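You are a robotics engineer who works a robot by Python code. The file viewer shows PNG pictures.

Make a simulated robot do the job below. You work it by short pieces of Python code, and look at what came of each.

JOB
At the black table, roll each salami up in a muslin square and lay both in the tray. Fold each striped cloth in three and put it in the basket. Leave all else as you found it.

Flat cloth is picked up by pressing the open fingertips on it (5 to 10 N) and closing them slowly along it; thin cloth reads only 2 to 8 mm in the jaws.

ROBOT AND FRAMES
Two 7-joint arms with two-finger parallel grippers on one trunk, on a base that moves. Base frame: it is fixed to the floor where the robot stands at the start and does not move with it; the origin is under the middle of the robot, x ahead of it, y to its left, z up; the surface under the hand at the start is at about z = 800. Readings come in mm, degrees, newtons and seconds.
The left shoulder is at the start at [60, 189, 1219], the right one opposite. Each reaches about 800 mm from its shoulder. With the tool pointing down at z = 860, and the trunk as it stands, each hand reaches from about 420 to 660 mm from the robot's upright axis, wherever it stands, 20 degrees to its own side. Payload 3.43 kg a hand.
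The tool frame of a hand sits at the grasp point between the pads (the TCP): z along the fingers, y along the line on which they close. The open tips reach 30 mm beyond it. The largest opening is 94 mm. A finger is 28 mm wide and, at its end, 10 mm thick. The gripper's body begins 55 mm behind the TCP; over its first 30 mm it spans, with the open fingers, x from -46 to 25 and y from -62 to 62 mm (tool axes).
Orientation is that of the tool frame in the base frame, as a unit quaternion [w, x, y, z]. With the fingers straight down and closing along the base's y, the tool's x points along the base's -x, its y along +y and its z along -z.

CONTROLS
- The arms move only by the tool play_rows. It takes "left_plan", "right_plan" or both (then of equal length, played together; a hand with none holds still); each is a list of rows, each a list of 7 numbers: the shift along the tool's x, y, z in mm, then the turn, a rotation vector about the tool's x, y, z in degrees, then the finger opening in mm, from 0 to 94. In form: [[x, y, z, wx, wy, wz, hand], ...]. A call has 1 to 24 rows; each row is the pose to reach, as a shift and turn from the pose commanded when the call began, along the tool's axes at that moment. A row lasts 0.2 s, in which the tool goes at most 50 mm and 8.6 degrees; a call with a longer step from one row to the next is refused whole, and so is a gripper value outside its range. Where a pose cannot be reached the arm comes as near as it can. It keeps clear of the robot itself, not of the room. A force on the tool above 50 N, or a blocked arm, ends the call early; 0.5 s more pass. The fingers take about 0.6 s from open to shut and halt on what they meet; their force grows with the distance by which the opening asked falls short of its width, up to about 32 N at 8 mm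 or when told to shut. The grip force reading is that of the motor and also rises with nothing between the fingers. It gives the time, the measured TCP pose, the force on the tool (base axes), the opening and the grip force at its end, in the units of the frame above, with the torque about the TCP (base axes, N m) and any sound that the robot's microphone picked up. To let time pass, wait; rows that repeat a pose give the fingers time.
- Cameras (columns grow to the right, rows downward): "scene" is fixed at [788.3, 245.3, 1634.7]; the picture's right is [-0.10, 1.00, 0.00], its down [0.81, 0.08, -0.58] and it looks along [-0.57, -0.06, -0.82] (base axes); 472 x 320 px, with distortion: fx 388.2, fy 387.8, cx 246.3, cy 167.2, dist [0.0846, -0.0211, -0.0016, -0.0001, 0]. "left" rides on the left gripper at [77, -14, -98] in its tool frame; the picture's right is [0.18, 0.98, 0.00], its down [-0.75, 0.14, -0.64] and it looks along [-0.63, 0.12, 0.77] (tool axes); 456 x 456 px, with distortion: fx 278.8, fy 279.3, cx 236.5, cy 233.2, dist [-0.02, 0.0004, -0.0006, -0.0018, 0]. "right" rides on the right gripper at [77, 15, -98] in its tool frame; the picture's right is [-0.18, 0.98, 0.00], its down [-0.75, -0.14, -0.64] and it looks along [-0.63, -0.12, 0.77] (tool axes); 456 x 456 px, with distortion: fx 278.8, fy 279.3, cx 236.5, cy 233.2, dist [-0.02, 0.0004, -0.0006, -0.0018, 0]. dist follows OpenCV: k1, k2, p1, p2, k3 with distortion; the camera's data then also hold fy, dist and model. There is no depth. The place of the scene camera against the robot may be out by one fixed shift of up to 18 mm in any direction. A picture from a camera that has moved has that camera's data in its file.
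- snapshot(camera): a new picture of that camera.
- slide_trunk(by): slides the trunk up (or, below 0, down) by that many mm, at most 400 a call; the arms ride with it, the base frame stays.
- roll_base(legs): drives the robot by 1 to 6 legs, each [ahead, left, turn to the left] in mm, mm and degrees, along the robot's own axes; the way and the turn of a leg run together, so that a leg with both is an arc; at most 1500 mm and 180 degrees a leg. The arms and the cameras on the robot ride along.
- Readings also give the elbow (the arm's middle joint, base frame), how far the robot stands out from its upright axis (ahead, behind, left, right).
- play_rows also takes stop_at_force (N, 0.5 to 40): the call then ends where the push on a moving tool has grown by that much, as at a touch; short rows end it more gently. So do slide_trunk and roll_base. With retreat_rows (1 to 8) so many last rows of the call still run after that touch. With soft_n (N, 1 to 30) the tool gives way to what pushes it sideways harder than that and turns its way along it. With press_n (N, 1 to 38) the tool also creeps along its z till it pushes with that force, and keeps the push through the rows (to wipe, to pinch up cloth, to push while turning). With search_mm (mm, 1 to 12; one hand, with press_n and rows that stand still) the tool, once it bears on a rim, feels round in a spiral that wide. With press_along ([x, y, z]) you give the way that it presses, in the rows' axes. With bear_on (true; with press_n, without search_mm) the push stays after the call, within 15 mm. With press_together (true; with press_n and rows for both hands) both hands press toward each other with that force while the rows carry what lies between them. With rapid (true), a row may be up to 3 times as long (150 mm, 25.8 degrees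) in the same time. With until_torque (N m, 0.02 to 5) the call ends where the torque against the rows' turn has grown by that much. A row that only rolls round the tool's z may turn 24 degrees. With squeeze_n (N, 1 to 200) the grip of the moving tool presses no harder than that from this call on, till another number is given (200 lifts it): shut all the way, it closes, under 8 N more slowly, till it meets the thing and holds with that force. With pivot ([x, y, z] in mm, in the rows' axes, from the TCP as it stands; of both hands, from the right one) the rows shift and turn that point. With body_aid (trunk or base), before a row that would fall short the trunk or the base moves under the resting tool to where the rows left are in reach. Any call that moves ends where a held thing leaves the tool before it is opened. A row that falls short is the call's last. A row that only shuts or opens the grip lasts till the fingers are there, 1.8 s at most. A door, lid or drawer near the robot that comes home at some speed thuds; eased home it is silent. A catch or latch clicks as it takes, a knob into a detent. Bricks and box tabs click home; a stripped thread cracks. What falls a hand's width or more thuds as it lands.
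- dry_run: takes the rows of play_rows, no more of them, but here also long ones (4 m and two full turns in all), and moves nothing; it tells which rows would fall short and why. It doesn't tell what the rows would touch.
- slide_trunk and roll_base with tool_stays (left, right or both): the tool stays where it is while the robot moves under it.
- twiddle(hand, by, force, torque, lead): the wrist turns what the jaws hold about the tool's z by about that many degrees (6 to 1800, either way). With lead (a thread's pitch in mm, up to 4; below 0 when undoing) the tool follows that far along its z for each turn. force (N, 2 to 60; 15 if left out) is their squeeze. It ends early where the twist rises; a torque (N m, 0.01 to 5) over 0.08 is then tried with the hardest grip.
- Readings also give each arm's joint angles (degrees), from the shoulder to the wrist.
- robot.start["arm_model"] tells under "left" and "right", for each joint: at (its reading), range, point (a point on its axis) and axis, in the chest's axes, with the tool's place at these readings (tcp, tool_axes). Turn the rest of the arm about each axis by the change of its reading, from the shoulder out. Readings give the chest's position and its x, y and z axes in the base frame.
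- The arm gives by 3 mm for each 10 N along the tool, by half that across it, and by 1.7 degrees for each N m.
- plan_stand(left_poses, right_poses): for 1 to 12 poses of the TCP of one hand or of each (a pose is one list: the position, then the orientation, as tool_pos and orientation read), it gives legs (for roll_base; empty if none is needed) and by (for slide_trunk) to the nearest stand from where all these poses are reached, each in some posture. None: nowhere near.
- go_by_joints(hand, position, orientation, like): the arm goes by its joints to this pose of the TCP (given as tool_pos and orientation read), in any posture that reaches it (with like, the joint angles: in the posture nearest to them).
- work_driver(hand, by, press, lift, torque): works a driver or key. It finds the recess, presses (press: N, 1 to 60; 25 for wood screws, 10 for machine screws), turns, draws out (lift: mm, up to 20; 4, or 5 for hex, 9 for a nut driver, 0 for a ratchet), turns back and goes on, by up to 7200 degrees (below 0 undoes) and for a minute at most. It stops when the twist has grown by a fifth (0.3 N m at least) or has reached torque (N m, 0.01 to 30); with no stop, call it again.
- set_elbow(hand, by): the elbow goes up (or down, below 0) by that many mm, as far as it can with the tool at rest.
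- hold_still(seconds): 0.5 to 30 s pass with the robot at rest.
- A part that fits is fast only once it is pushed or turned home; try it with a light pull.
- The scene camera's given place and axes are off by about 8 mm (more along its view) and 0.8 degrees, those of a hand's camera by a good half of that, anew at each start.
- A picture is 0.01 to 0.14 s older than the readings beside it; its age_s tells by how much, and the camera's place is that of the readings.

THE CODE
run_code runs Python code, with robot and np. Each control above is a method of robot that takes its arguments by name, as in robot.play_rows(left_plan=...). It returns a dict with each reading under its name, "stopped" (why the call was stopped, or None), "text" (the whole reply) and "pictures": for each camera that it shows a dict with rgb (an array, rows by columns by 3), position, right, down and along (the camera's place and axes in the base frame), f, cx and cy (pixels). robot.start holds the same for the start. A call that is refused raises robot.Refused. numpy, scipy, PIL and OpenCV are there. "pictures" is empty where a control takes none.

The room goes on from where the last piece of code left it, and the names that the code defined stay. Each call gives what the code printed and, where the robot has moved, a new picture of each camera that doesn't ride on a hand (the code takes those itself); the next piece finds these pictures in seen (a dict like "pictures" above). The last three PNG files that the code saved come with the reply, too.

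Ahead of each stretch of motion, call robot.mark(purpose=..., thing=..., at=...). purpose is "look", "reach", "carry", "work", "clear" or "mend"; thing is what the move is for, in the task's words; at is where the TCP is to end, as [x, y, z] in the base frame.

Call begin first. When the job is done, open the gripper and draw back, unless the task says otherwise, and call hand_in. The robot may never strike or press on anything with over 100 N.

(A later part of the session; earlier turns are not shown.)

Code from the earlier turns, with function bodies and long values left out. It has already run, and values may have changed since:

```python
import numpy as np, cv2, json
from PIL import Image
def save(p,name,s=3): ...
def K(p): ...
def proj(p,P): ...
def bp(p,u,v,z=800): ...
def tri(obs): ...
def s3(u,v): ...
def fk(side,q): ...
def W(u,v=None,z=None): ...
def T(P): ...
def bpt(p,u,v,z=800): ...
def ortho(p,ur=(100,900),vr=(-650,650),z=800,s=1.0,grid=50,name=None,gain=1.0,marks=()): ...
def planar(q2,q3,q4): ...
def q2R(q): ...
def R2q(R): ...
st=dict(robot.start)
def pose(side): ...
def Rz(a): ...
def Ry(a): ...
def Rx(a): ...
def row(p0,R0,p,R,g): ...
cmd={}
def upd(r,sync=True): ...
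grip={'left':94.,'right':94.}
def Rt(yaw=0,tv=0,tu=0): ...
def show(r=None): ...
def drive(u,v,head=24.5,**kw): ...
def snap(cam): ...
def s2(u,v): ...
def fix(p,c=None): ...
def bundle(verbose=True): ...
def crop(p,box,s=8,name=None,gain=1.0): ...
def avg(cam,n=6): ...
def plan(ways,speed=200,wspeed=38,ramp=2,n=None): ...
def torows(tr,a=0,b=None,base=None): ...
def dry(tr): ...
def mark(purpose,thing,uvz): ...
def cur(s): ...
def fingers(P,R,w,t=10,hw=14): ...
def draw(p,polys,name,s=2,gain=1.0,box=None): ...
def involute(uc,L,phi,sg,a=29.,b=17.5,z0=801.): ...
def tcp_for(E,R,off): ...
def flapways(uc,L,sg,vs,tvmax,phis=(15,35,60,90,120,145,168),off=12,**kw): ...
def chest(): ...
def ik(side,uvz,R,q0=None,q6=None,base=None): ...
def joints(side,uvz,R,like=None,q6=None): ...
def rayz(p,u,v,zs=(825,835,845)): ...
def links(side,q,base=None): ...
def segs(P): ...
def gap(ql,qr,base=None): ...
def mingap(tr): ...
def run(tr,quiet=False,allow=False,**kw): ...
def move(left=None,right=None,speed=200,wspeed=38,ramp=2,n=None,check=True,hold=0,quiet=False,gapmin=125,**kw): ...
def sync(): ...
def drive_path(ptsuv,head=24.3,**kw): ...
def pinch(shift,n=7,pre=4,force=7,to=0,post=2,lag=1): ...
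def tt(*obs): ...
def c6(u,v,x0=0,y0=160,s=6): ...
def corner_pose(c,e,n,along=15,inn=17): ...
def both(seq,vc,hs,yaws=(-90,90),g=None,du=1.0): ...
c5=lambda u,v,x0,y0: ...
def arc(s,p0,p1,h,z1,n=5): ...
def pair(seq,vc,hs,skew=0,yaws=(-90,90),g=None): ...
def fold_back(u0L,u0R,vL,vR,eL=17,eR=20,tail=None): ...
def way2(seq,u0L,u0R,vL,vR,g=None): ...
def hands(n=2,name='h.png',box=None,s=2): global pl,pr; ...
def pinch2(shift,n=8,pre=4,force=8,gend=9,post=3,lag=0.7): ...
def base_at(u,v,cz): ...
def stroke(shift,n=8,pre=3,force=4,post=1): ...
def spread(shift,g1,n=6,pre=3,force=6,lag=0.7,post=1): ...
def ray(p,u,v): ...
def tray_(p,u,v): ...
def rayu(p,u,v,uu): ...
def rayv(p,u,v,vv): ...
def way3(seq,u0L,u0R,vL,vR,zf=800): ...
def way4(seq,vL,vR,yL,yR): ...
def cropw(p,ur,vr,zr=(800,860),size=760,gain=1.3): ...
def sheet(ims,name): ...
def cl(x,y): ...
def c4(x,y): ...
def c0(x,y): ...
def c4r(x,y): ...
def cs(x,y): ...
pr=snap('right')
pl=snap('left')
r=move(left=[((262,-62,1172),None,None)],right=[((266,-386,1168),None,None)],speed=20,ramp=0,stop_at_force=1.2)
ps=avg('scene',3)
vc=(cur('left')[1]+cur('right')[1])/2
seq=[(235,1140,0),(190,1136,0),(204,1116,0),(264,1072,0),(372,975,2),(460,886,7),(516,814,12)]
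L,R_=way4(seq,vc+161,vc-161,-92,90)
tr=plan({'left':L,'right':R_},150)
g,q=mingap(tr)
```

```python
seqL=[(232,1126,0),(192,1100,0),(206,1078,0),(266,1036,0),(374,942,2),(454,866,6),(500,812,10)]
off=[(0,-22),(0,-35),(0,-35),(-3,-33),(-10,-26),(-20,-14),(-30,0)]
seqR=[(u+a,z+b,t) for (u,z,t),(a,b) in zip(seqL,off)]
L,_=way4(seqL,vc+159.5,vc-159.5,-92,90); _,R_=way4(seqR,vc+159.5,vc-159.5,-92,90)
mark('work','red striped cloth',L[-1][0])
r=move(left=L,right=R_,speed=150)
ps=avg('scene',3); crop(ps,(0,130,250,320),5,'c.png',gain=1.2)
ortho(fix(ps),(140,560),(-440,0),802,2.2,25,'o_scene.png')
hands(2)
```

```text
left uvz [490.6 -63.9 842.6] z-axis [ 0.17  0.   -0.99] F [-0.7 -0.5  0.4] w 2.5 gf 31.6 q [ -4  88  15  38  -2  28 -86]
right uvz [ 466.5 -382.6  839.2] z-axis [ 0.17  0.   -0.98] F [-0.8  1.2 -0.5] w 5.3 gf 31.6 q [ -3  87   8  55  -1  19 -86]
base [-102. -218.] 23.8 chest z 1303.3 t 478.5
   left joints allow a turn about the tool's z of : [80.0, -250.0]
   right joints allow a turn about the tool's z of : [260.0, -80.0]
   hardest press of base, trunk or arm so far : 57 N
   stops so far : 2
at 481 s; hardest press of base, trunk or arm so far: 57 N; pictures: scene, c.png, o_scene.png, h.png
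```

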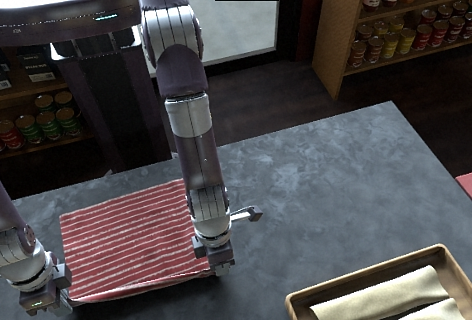

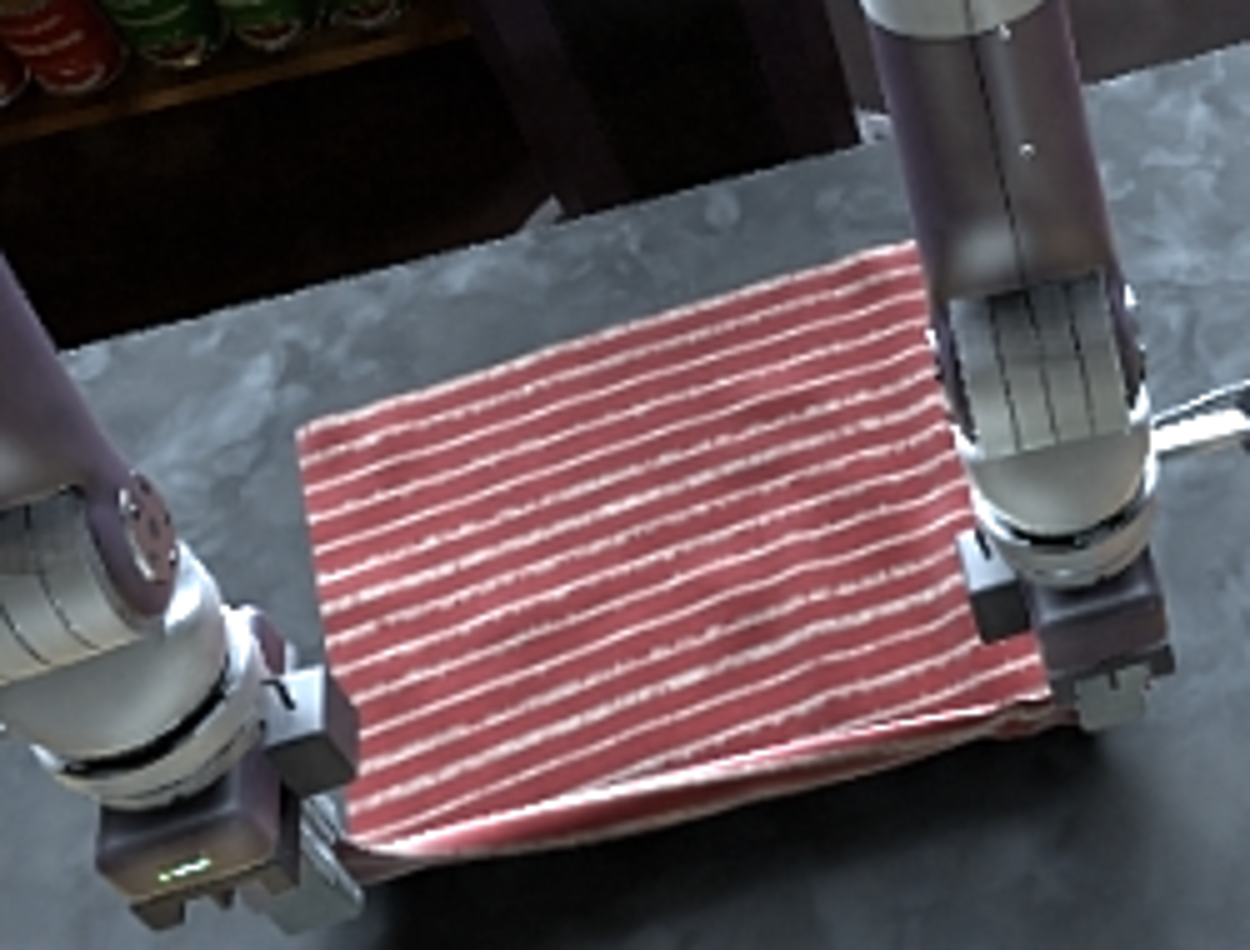

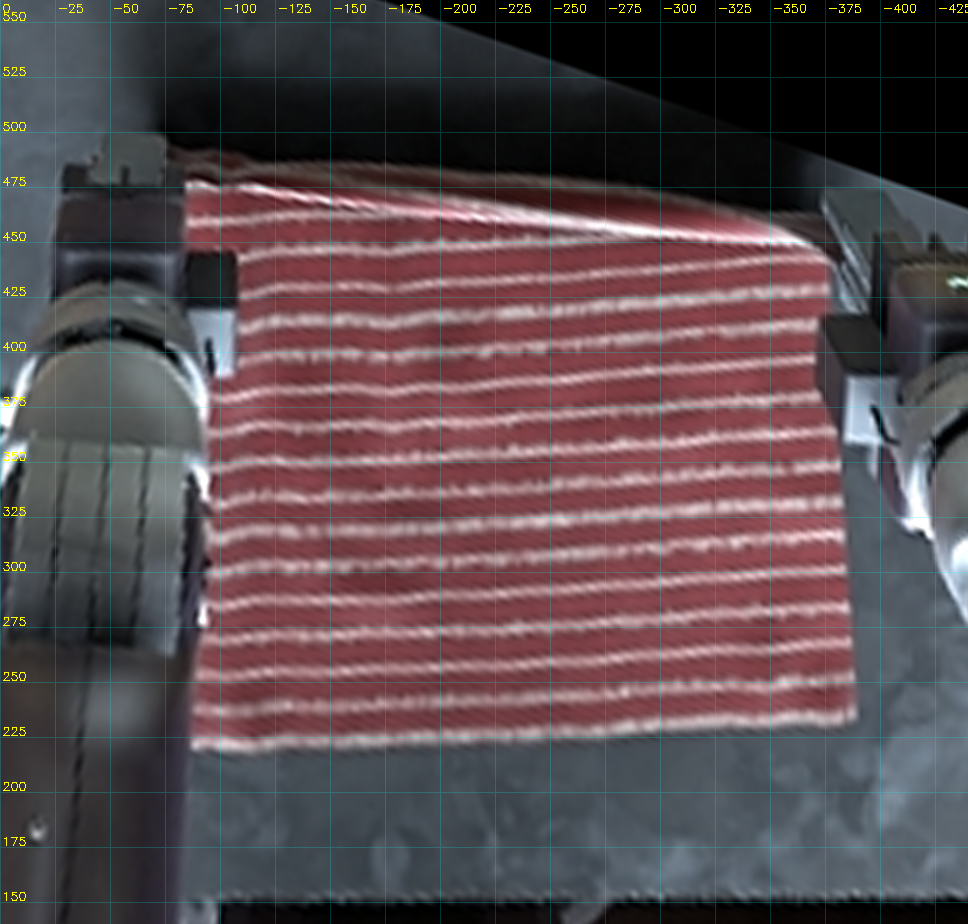

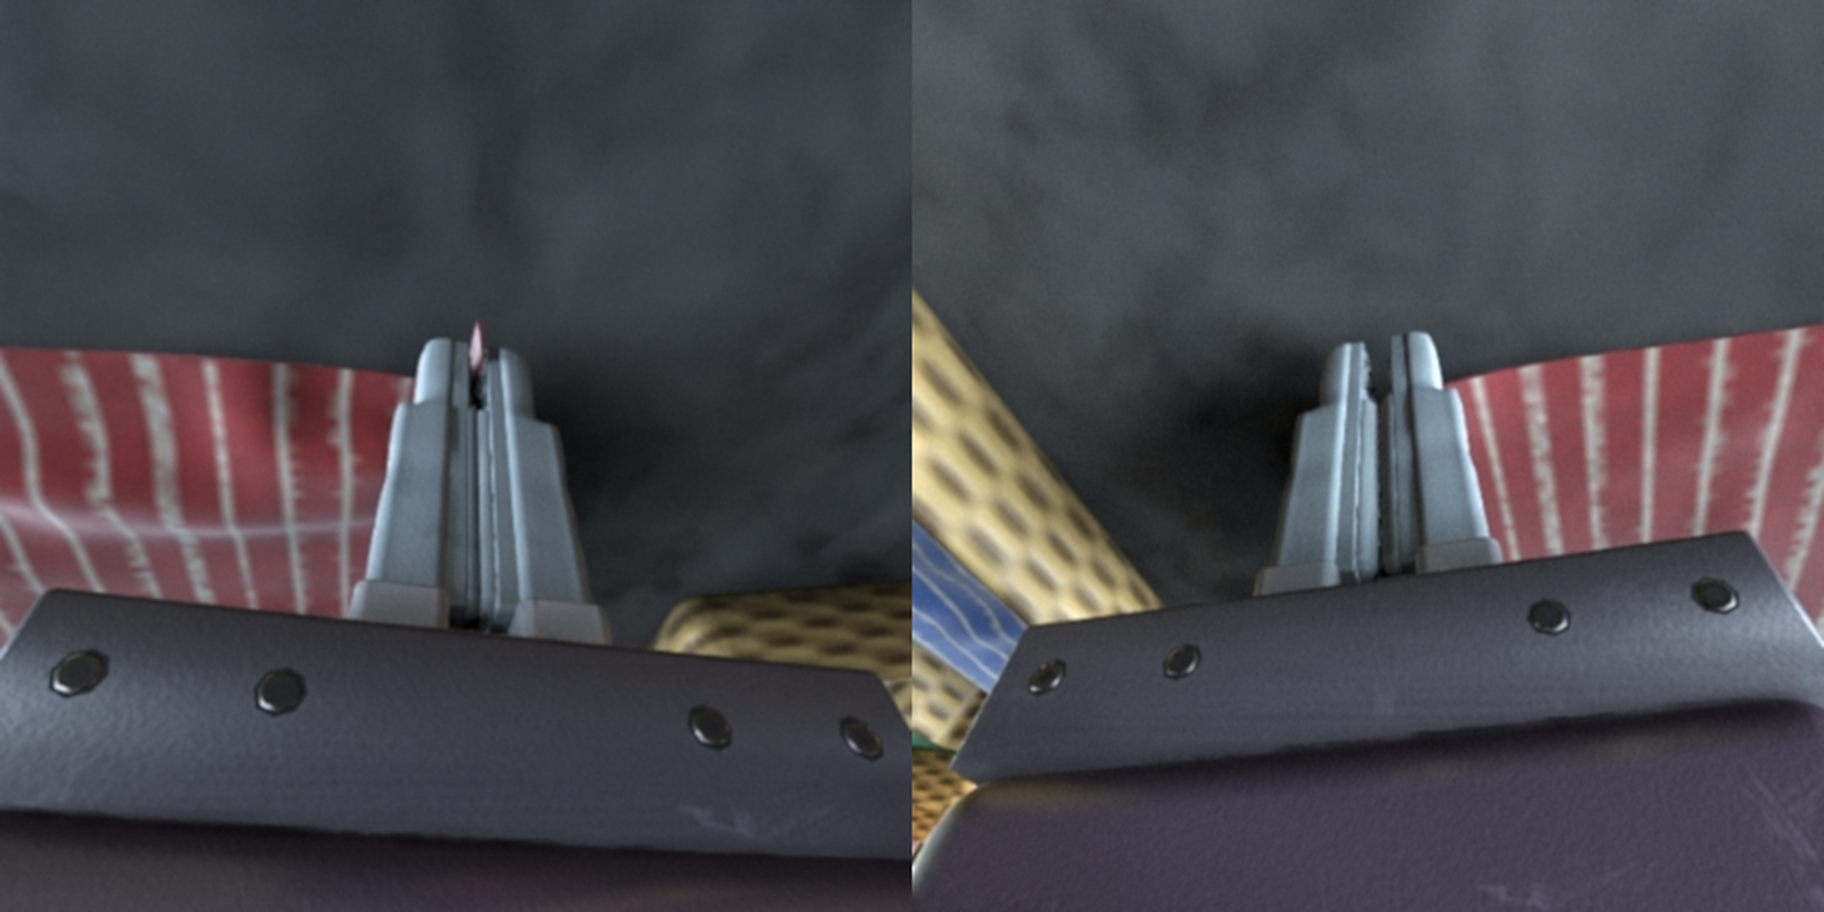

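```python
mark('clear','red striped cloth',(520,-62,885))
r=move(left=[((497,-64,843),None,18),((514,-63,850),Rt(-92,-12),22),((520,-60,890),Rt(-92,-12),30)],right=[((474,-383,839),None,20),((502,-384,848),None,24),((510,-388,890),None,30)],speed=70,ramp=1,quiet=True)
mark('reach','red striped cloth',(322,-84,900))
r=move(left=[((430,-70,930),Rt(-90,-5),42),((322,-84,900),Rt(-87),42)],right=[((430,-378,930),Rt(92,-5),42),((339,-360,896),Rt(93),42)],speed=170)
ps=avg('scene',3); crop(ps,(0,130,250,320),5,'c.png',gain=1.2)
hands(2)
a=ortho(fix(pl),(200,440),(-180,-30),803.5,4,10); b=ortho(fix(pr),(200,440),(-420,-270),799.5,4,10)
Image.fromarray(np.hstack([a,b])).save('o_h.png')
```

```text
left uvz [320.8 -83.2 899.8] z-axis [-0.  0. -1.] F [0.3 0.1 0.2] w 40.6 gf 0.1 q [ -8  52  39  78   0  11 -78]
right uvz [ 338.7 -359.8  895.4] z-axis [ 0.01  0.   -1.  ] F [-0.7  0.5 -0.2] w 41.5 gf 0.1 q [ -7  62  22  86   0  10 -86]
base [-102. -218.] 23.8 chest z 1303.3 t 485.6
   left joints allow a turn about the tool's z of : [90.0, -250.0]
   right joints allow a turn about the tool's z of : [260.0, -80.0]
   hardest press of base, trunk or arm so far : 57 N
   stops so far : 2
at 486 s; hardest press of base, trunk or arm so far: 57 N; pictures: scene, c.png, h.png, o_h.png
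```

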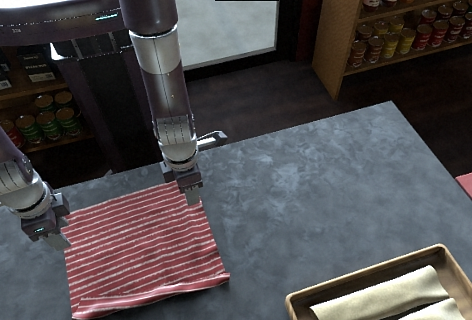

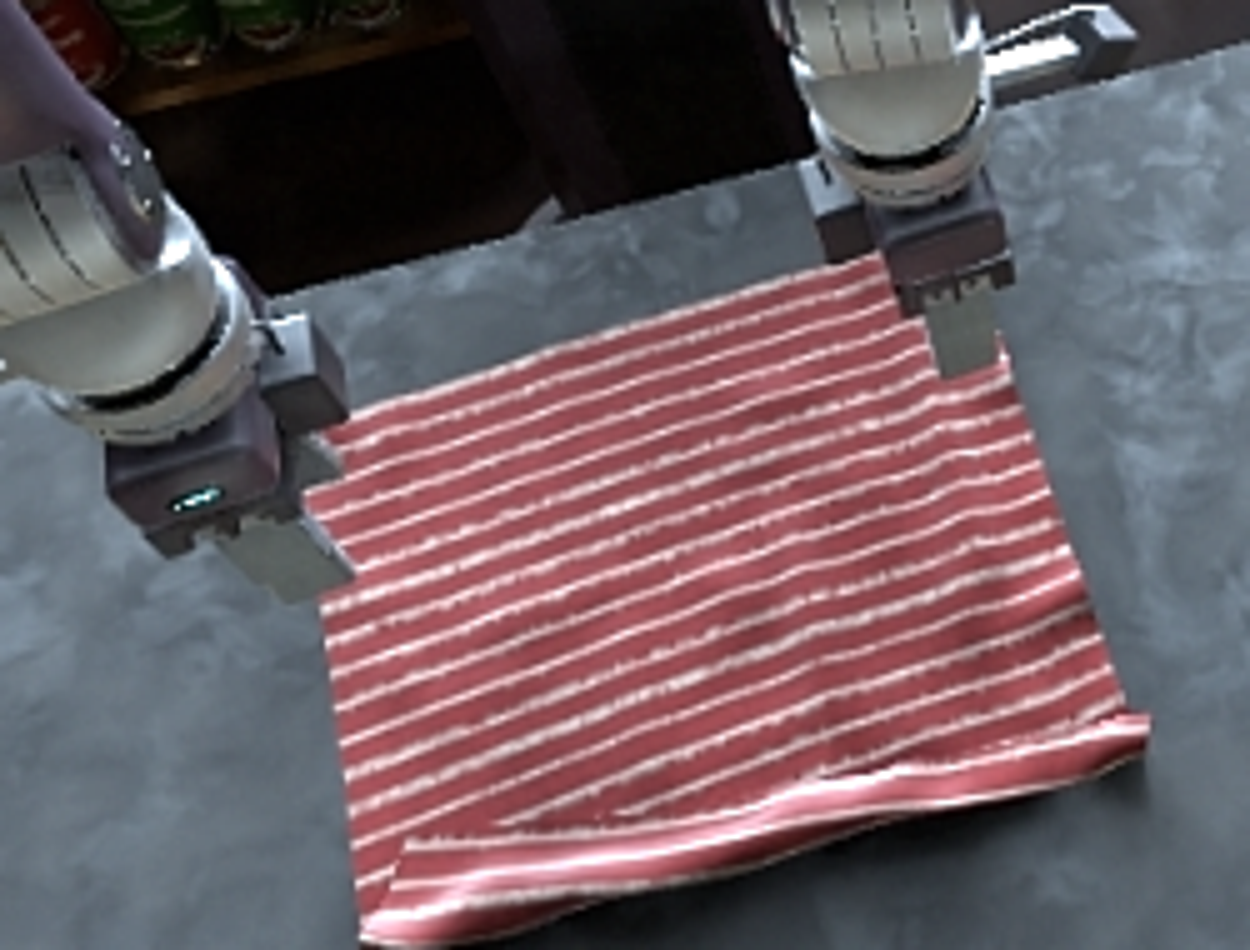

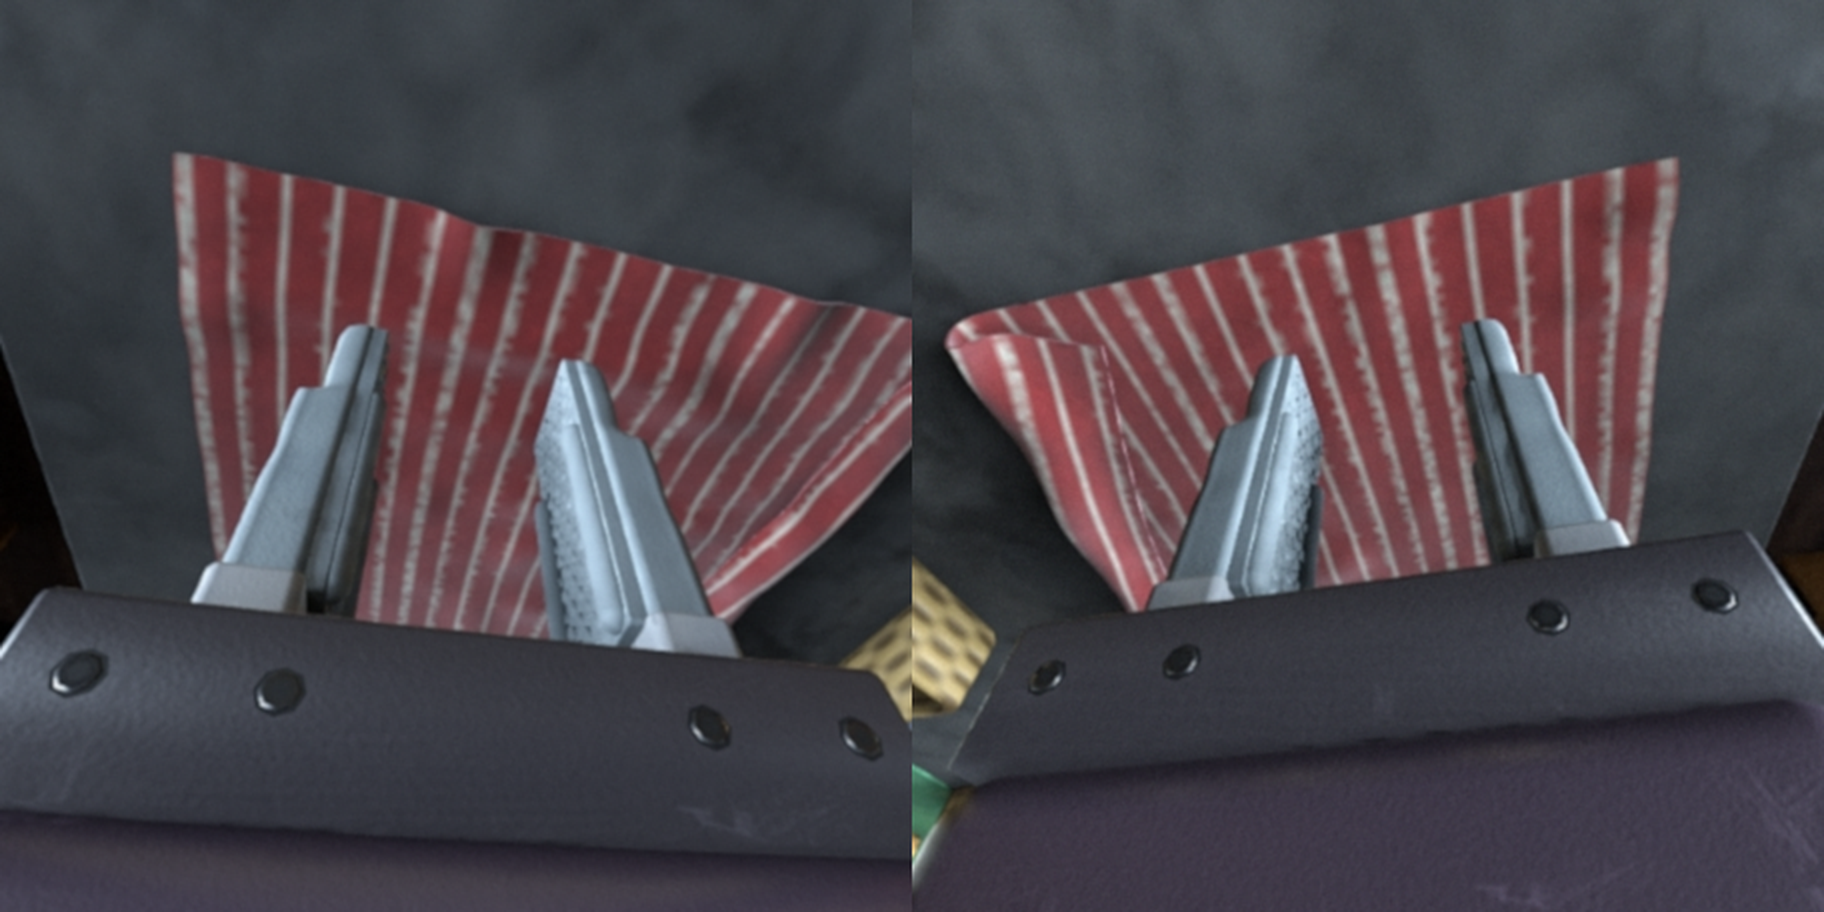

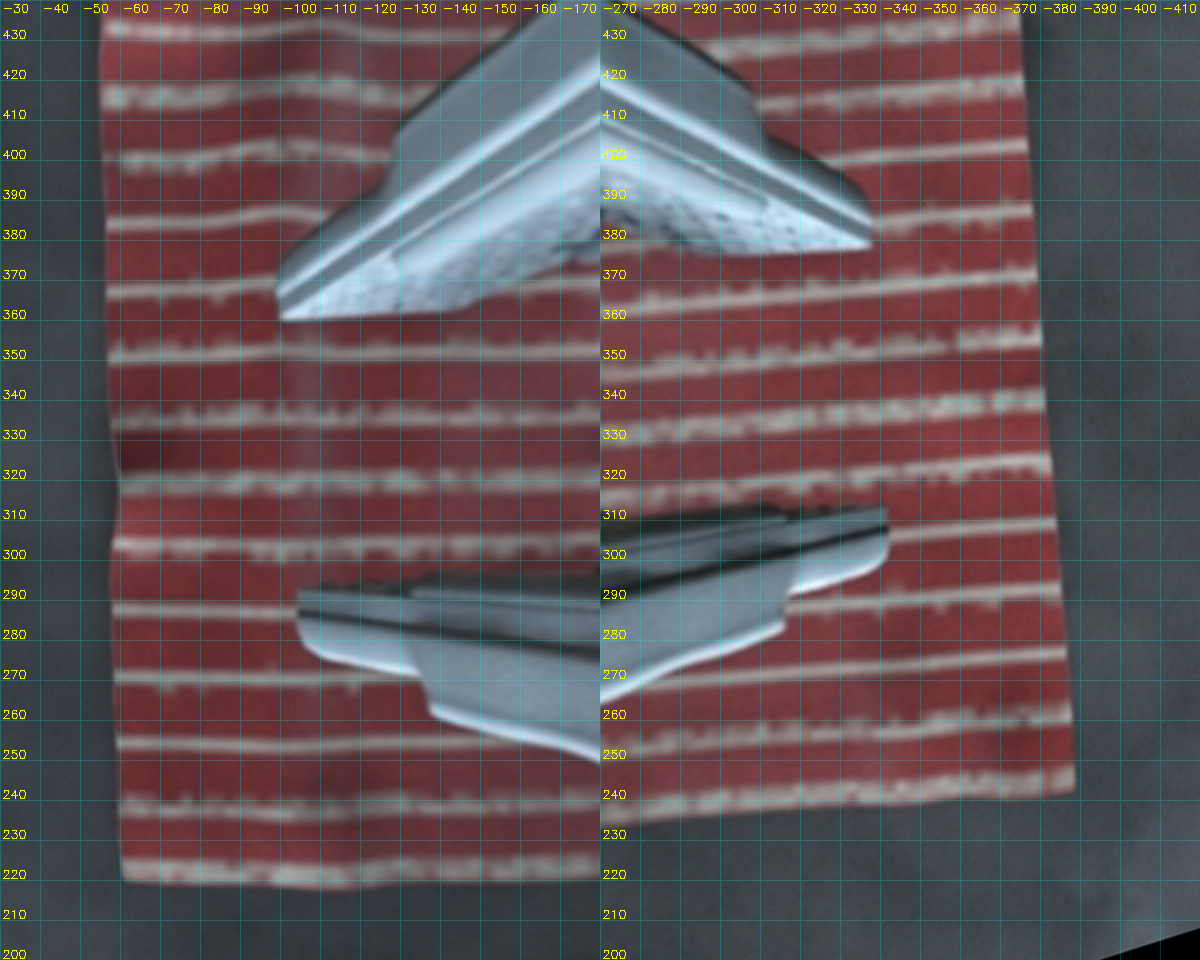

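```python
mark('reach','red striped cloth',(322.5,-81.5,837))
r=move(left=[((322.5,-81.5,860),Rt(-89),42),((322.5,-81.5,837),Rt(-89),42)],right=[((341.5,-358,856),Rt(95),42),((341.5,-358,832.5),Rt(95),42)],speed=110,quiet=True)
r=pinch2({'left':(0,0,0),'right':(0,0,0)},n=8,pre=3,force=8,post=3)
hands(2)
```

```text
gap 277.2
left uvz [321.5 -80.5 832.5] z-axis [-0.  0. -1.] F [-1.6 -0.3  6.1] w 2.2 gf 32.3 q [ -8  66  38  68  -1   9 -80]
right uvz [ 343.1 -357.1  828.7] z-axis [ 0.01 -0.   -1.  ] F [-0.8  1.1 10.1] w 5.6 gf 3.7 q [ -8  75  21  74   0  10 -87]
base [-102. -218.] 23.8 chest z 1303.4 t 496.6
   left_mean force : [-1.19, -0.68, 7.4]
   right_mean force : [-1.02, 0.46, 7.65]
   left joints allow a turn about the tool's z of : [90.0, -250.0]
   right joints allow a turn about the tool's z of : [260.0, -80.0]
   hardest press of base, trunk or arm so far : 57 N
   stops so far : 2
at 497 s; hardest press of base, trunk or arm so far: 57 N; pictures: scene, h.png
```

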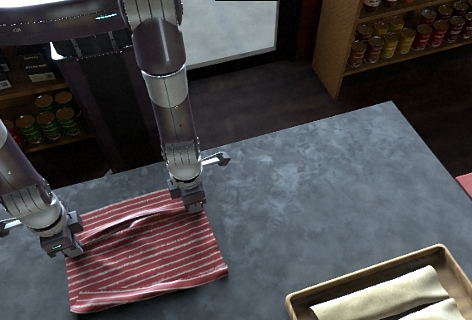

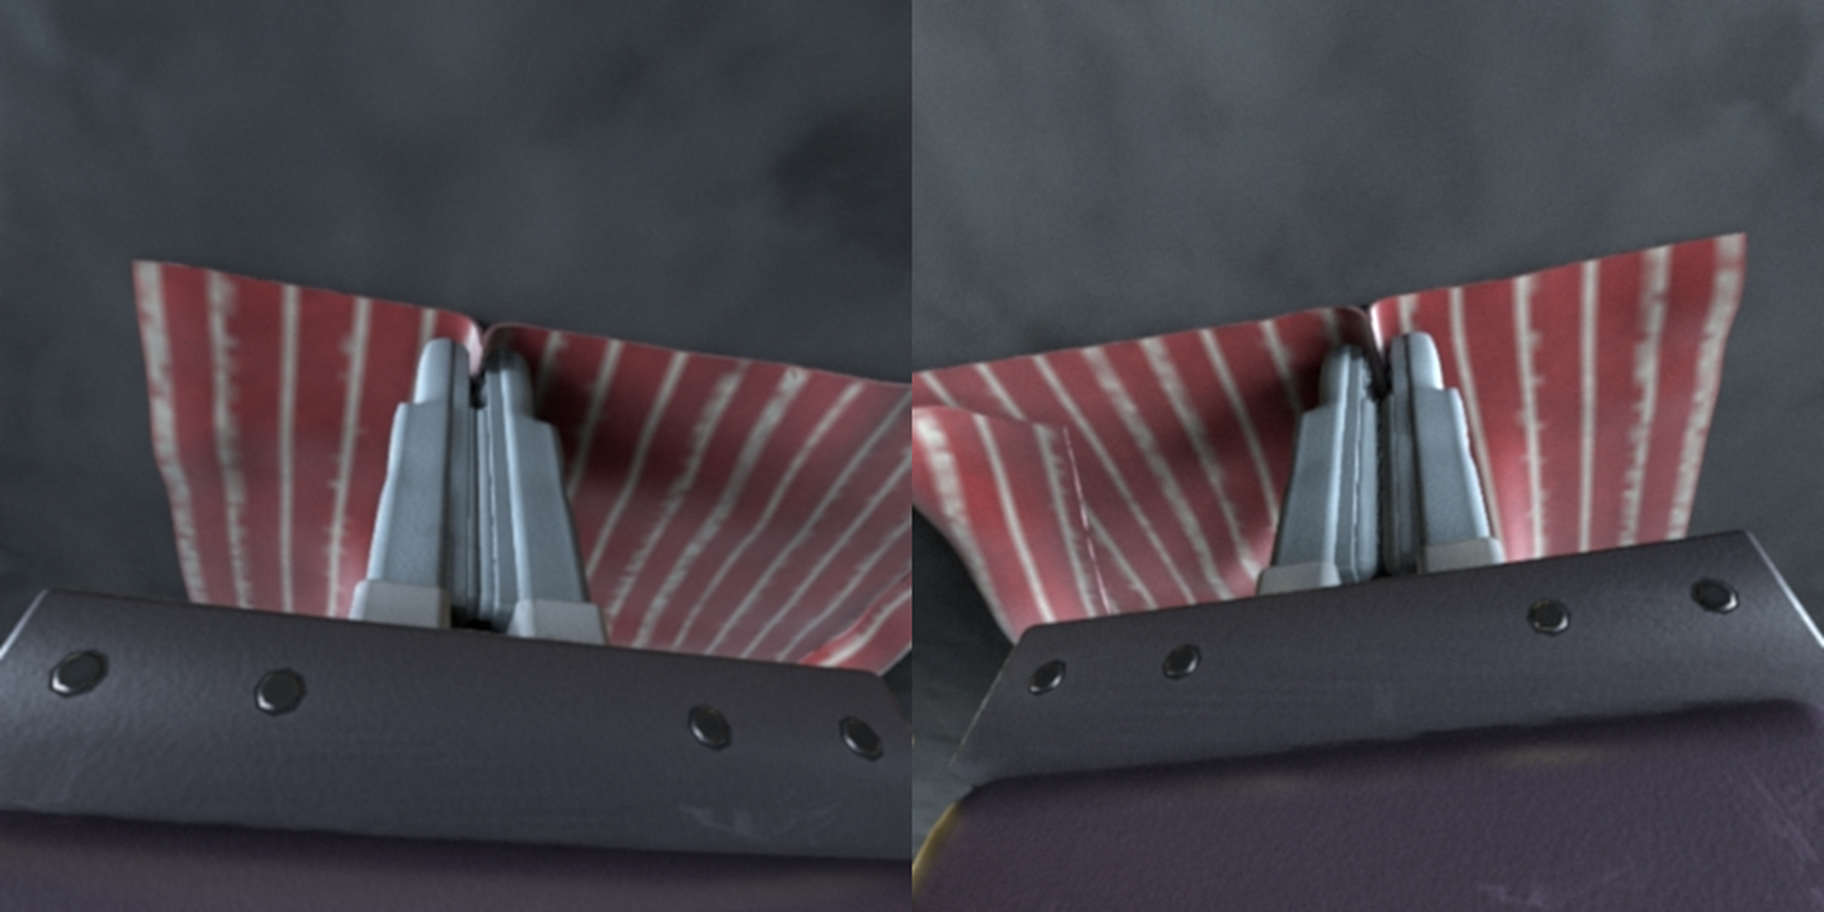

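```python
import inspect
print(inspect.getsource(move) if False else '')
try:
    print(cur('left'), cur('right'))
except Exception as e: print(e)
print(cmd)
print({k:(v if not isinstance(v,dict) else {kk:vv for kk,vv in v.items() if kk!='rgb'}) for k,v in st.items() if k not in('pictures','arm_model')} if isinstance(st,dict) else st)
hands(3)
```

```text
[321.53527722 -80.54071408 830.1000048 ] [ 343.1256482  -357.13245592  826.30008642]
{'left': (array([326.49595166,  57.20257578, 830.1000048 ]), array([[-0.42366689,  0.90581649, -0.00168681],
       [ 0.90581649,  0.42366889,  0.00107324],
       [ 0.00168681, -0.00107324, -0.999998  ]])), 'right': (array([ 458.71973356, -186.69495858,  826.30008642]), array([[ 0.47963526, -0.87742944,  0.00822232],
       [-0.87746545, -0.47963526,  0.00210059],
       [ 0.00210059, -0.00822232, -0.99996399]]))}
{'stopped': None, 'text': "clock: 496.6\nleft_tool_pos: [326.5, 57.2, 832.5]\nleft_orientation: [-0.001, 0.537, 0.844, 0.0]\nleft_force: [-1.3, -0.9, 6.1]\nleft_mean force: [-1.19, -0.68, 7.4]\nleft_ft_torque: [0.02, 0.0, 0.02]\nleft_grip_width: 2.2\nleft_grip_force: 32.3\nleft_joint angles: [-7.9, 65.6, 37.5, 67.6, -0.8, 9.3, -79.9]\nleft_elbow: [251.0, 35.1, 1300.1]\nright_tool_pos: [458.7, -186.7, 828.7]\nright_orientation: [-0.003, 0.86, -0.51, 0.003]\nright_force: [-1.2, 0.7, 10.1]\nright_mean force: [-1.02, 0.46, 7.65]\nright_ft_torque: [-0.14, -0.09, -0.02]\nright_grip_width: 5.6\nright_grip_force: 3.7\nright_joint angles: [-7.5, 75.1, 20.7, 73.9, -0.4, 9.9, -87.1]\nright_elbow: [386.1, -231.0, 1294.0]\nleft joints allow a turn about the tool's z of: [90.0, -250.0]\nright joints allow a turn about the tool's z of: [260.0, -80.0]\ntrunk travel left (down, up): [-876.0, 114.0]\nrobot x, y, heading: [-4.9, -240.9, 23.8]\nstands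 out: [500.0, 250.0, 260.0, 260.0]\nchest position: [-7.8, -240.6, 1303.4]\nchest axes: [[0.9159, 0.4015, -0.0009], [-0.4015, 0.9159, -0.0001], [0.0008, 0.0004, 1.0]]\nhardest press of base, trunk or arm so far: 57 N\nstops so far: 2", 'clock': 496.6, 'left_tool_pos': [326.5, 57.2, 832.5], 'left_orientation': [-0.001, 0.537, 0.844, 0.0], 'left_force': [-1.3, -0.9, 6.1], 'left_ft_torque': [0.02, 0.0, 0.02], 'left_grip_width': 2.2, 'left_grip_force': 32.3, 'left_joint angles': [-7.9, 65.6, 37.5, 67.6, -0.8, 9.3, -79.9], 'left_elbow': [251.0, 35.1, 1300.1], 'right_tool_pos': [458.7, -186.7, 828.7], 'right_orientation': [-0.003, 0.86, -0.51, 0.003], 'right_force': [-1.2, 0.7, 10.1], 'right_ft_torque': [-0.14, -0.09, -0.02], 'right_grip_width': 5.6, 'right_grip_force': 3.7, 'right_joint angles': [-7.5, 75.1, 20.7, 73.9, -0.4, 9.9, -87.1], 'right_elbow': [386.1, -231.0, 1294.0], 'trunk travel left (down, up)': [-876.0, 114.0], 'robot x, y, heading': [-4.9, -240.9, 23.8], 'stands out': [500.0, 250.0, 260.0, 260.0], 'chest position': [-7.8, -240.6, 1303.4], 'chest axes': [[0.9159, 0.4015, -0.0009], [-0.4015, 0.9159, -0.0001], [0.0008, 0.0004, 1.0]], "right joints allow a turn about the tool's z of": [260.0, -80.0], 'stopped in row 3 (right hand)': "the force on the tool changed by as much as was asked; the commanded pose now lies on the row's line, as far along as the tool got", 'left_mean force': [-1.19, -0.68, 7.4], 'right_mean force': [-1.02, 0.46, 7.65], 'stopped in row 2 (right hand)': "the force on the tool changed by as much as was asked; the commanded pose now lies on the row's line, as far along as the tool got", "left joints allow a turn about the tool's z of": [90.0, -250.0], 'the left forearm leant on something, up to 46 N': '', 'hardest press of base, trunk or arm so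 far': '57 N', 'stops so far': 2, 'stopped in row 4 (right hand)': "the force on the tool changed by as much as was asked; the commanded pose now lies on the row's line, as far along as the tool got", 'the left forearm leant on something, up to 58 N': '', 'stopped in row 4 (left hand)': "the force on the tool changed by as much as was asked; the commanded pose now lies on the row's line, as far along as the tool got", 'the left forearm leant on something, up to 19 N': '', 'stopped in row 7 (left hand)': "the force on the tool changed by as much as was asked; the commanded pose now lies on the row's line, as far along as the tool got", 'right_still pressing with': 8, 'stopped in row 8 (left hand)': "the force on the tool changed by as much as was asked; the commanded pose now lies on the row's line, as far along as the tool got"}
at 497 s; hardest press of base, trunk or arm so far: 57 N; pictures: h.png
```

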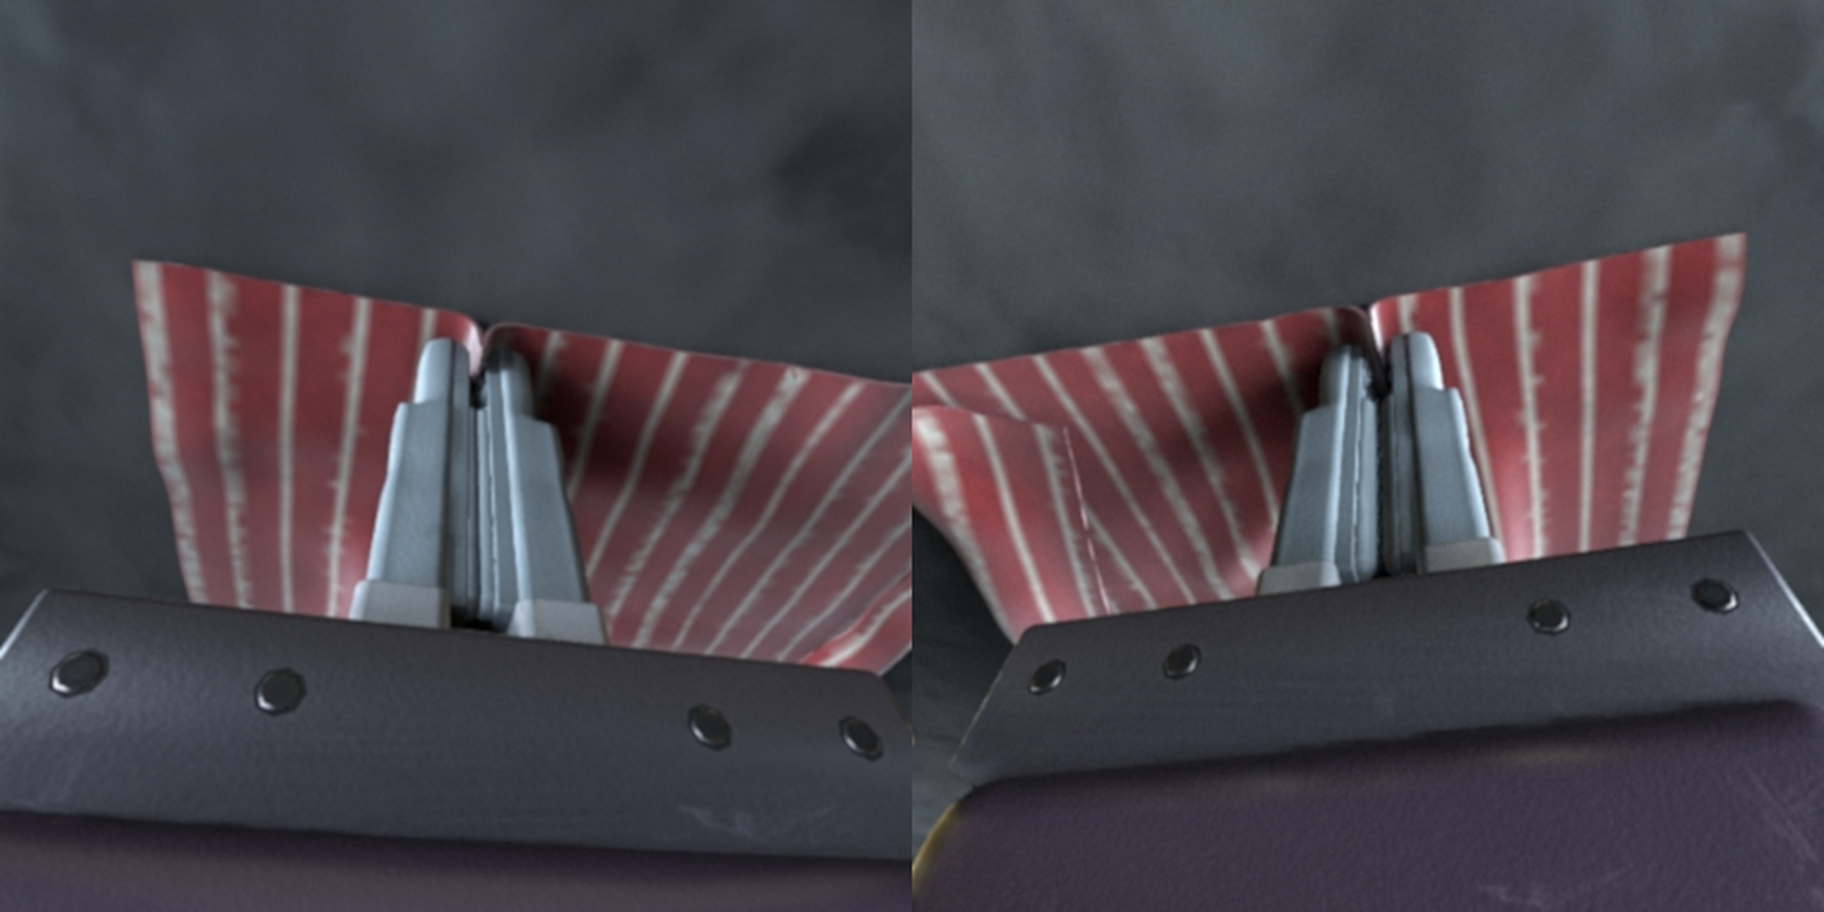

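```python
r=robot.snapshot(camera='right')
print({k:v for k,v in r.items() if k not in('pictures','text')})
print(r['text'][:1500])
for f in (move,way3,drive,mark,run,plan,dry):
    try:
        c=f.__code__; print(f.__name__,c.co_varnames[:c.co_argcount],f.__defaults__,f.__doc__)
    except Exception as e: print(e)
```

```text
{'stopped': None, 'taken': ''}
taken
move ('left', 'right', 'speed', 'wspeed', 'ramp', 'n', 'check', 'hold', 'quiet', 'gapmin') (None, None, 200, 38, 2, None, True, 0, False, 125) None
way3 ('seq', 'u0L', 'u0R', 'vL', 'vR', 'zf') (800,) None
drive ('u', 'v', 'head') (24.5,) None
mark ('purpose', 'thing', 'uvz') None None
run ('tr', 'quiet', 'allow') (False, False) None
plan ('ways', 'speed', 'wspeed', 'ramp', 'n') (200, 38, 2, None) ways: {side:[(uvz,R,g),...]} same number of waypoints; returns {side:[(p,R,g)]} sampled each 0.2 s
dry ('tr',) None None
at 497 s; hardest press of base, trunk or arm so far: 57 N; pictures: none, as the robot has not moved
```

```python
r=robot.hold_still(seconds=0.5)
print({k:r[k] for k in r if 'grip' in k or 'force' in k or 'pos' in k})
```

```text
{'left_tool_pos': [326.5, 57.2, 832.5], 'left_force': [-1.6, -1.1, 6.8], 'left_mean force': [-1.64, -1.2, 7.69], 'left_grip_width': 2.2, 'left_grip_force': 32.2, 'right_tool_pos': [458.7, -186.7, 828.7], 'right_force': [-0.6, 0.9, 8.3], 'right_mean force': [-0.85, 0.9, 8.45], 'right_grip_width': 5.6, 'right_grip_force': 3.7, 'chest position': [-7.8, -240.6, 1303.4]}
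at 497 s; hardest press of base, trunk or arm so far: 57 N; pictures: scene
```

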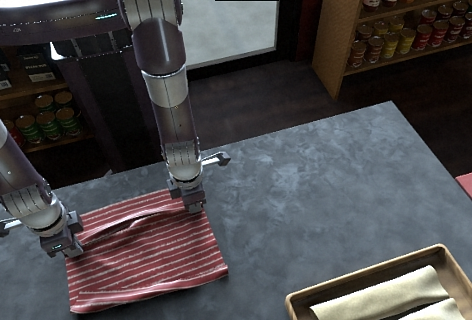

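```python
mark('reach','red striped cloth',(343.1,-357.1,828.7))
r=robot.play_rows(right_plan=[[0,0,0,0,0,0,0]]*2)
print({k:r[k] for k in r if 'grip' in k or 'force' in k or 'pos' in k or 'stop' in k})
st.update(r)
```

```text
{'stopped': None, 'left_tool_pos': [326.5, 57.2, 832.5], 'left_force': [-2.3, -1.9, 10.7], 'left_mean force': [-1.62, -1.14, 7.59], 'left_grip_width': 2.2, 'left_grip_force': 31.6, 'right_tool_pos': [458.7, -186.7, 828.8], 'right_force': [-0.3, 0.9, 6.2], 'right_mean force': [-0.87, 0.82, 8.63], 'right_grip_width': 5.6, 'right_grip_force': 3.5, 'chest position': [-7.8, -240.6, 1303.4], 'stops so far': 2}
at 498 s; hardest press of base, trunk or arm so far: 57 N; pictures: scene
```

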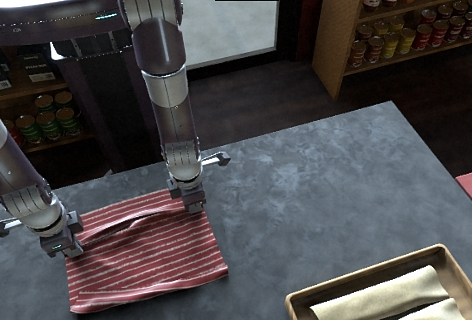

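```python
print(r['text'])
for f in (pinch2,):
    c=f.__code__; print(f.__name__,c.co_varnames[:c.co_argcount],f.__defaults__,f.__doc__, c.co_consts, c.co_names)
hands(3,box=(170,130,310,300),s=6)
```

```text
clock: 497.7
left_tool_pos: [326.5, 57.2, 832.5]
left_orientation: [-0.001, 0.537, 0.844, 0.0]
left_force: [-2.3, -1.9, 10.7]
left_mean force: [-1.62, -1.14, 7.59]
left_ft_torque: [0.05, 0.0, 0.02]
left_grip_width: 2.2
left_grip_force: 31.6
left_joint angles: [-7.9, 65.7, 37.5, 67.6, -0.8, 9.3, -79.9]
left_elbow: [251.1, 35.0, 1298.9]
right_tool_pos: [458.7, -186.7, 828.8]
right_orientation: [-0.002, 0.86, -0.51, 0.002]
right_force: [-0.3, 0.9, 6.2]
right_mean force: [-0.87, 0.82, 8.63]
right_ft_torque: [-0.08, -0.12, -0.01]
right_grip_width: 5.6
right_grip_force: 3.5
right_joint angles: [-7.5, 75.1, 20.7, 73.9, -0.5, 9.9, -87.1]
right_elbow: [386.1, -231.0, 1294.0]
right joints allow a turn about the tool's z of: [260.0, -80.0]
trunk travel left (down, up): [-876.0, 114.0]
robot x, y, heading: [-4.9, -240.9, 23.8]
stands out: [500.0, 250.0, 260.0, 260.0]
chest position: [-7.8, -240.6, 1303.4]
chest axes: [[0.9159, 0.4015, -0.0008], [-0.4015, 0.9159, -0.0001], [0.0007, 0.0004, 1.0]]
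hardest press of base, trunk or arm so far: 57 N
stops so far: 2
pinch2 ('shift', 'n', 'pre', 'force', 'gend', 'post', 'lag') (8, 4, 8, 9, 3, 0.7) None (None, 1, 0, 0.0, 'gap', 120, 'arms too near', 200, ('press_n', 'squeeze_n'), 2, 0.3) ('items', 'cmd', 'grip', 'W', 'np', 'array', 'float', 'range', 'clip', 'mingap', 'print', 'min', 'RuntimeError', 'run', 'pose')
at 498 s; hardest press of base, trunk or arm so far: 57 N; pictures: h.png
```

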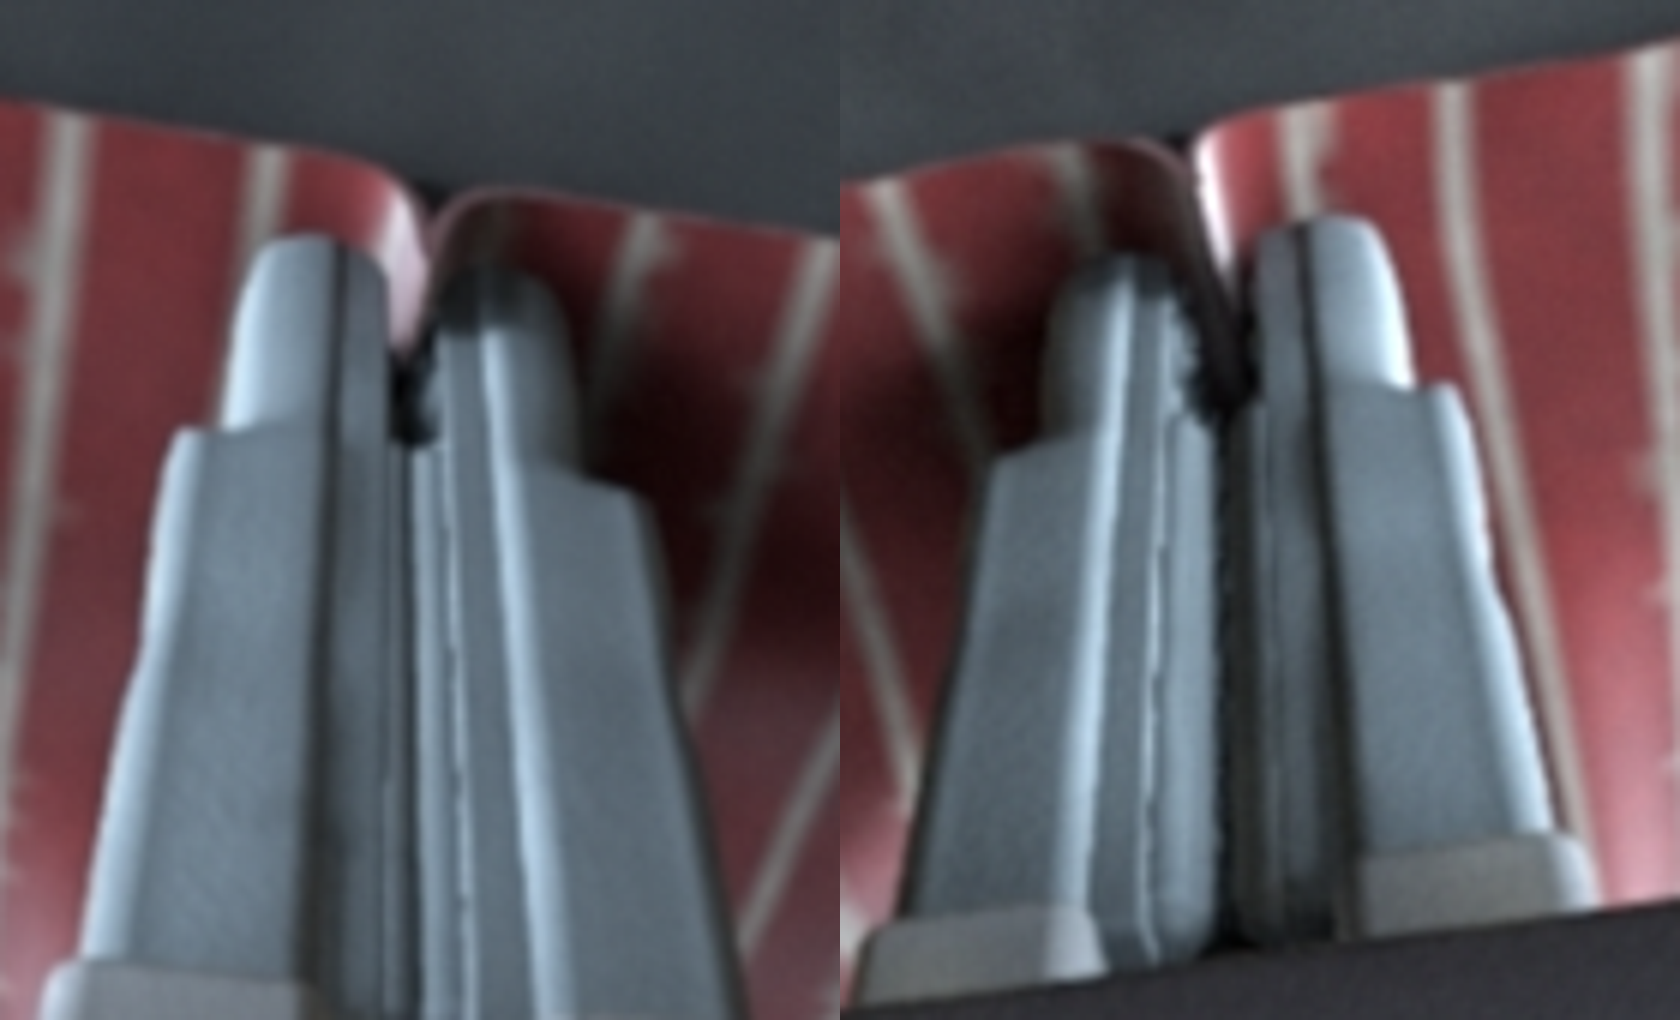

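```python
r=robot.play_rows(right_plan=[[0,0,0,0,0,0,0]]*3,squeeze_n=30)
print({k:r[k] for k in r if 'grip' in k or 'force' in k or 'pos' in k or 'stop' in k or 'clock' in k})
st.update(r); print(grip)
```

```text
{'stopped': None, 'clock': 498.4, 'left_tool_pos': [326.5, 57.2, 832.5], 'left_force': [-1.4, -1.2, 7.6], 'left_mean force': [-1.61, -1.17, 7.47], 'left_grip_width': 2.2, 'left_grip_force': 32.0, 'right_tool_pos': [458.7, -186.7, 828.7], 'right_force': [-0.9, 0.9, 8.6], 'right_mean force': [-0.86, 0.98, 8.57], 'right_grip_width': 5.6, 'right_grip_force': 4.1, 'chest position': [-7.8, -240.6, 1303.4], 'stops so far': 2}
{'left': 0.0, 'right': 0.0}
at 499 s; hardest press of base, trunk or arm so far: 57 N; pictures: scene
```

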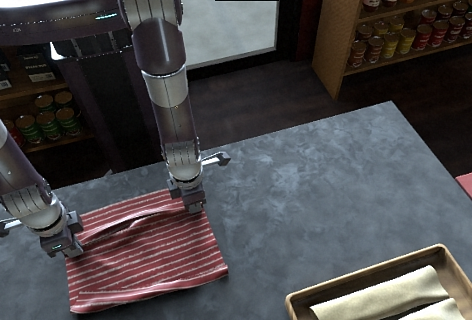

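```python
mark('mend','red striped cloth',(343.1,-357.1,828.7))
r=robot.play_rows(right_plan=[[0,0,0,0,0,0,g] for g in (10,0,0,0)],squeeze_n=200)
print({k:r[k] for k in r if 'grip' in k or 'force' in k or 'pos' in k or 'stop' in k or 'clock' in k})
st.update(r)
hands(3,box=(170,130,310,300),s=6)
```

```text
{'stopped': None, 'clock': 509.8, 'left_tool_pos': [326.5, 57.2, 832.5], 'left_force': [-1.8, -1.0, 8.1], 'left_mean force': [-2.01, -0.74, 7.99], 'left_grip_width': 2.2, 'left_grip_force': 32.0, 'right_tool_pos': [459.1, -187.0, 828.9], 'right_force': [-0.4, 1.1, 1.4], 'right_mean force': [-0.43, 0.81, 1.15], 'right_grip_width': 2.8, 'right_grip_force': 6.7, 'chest position': [-6.9, -240.5, 1303.5], 'stops so far': 2}
at 510 s; hardest press of base, trunk or arm so far: 57 N; pictures: scene, h.png
```

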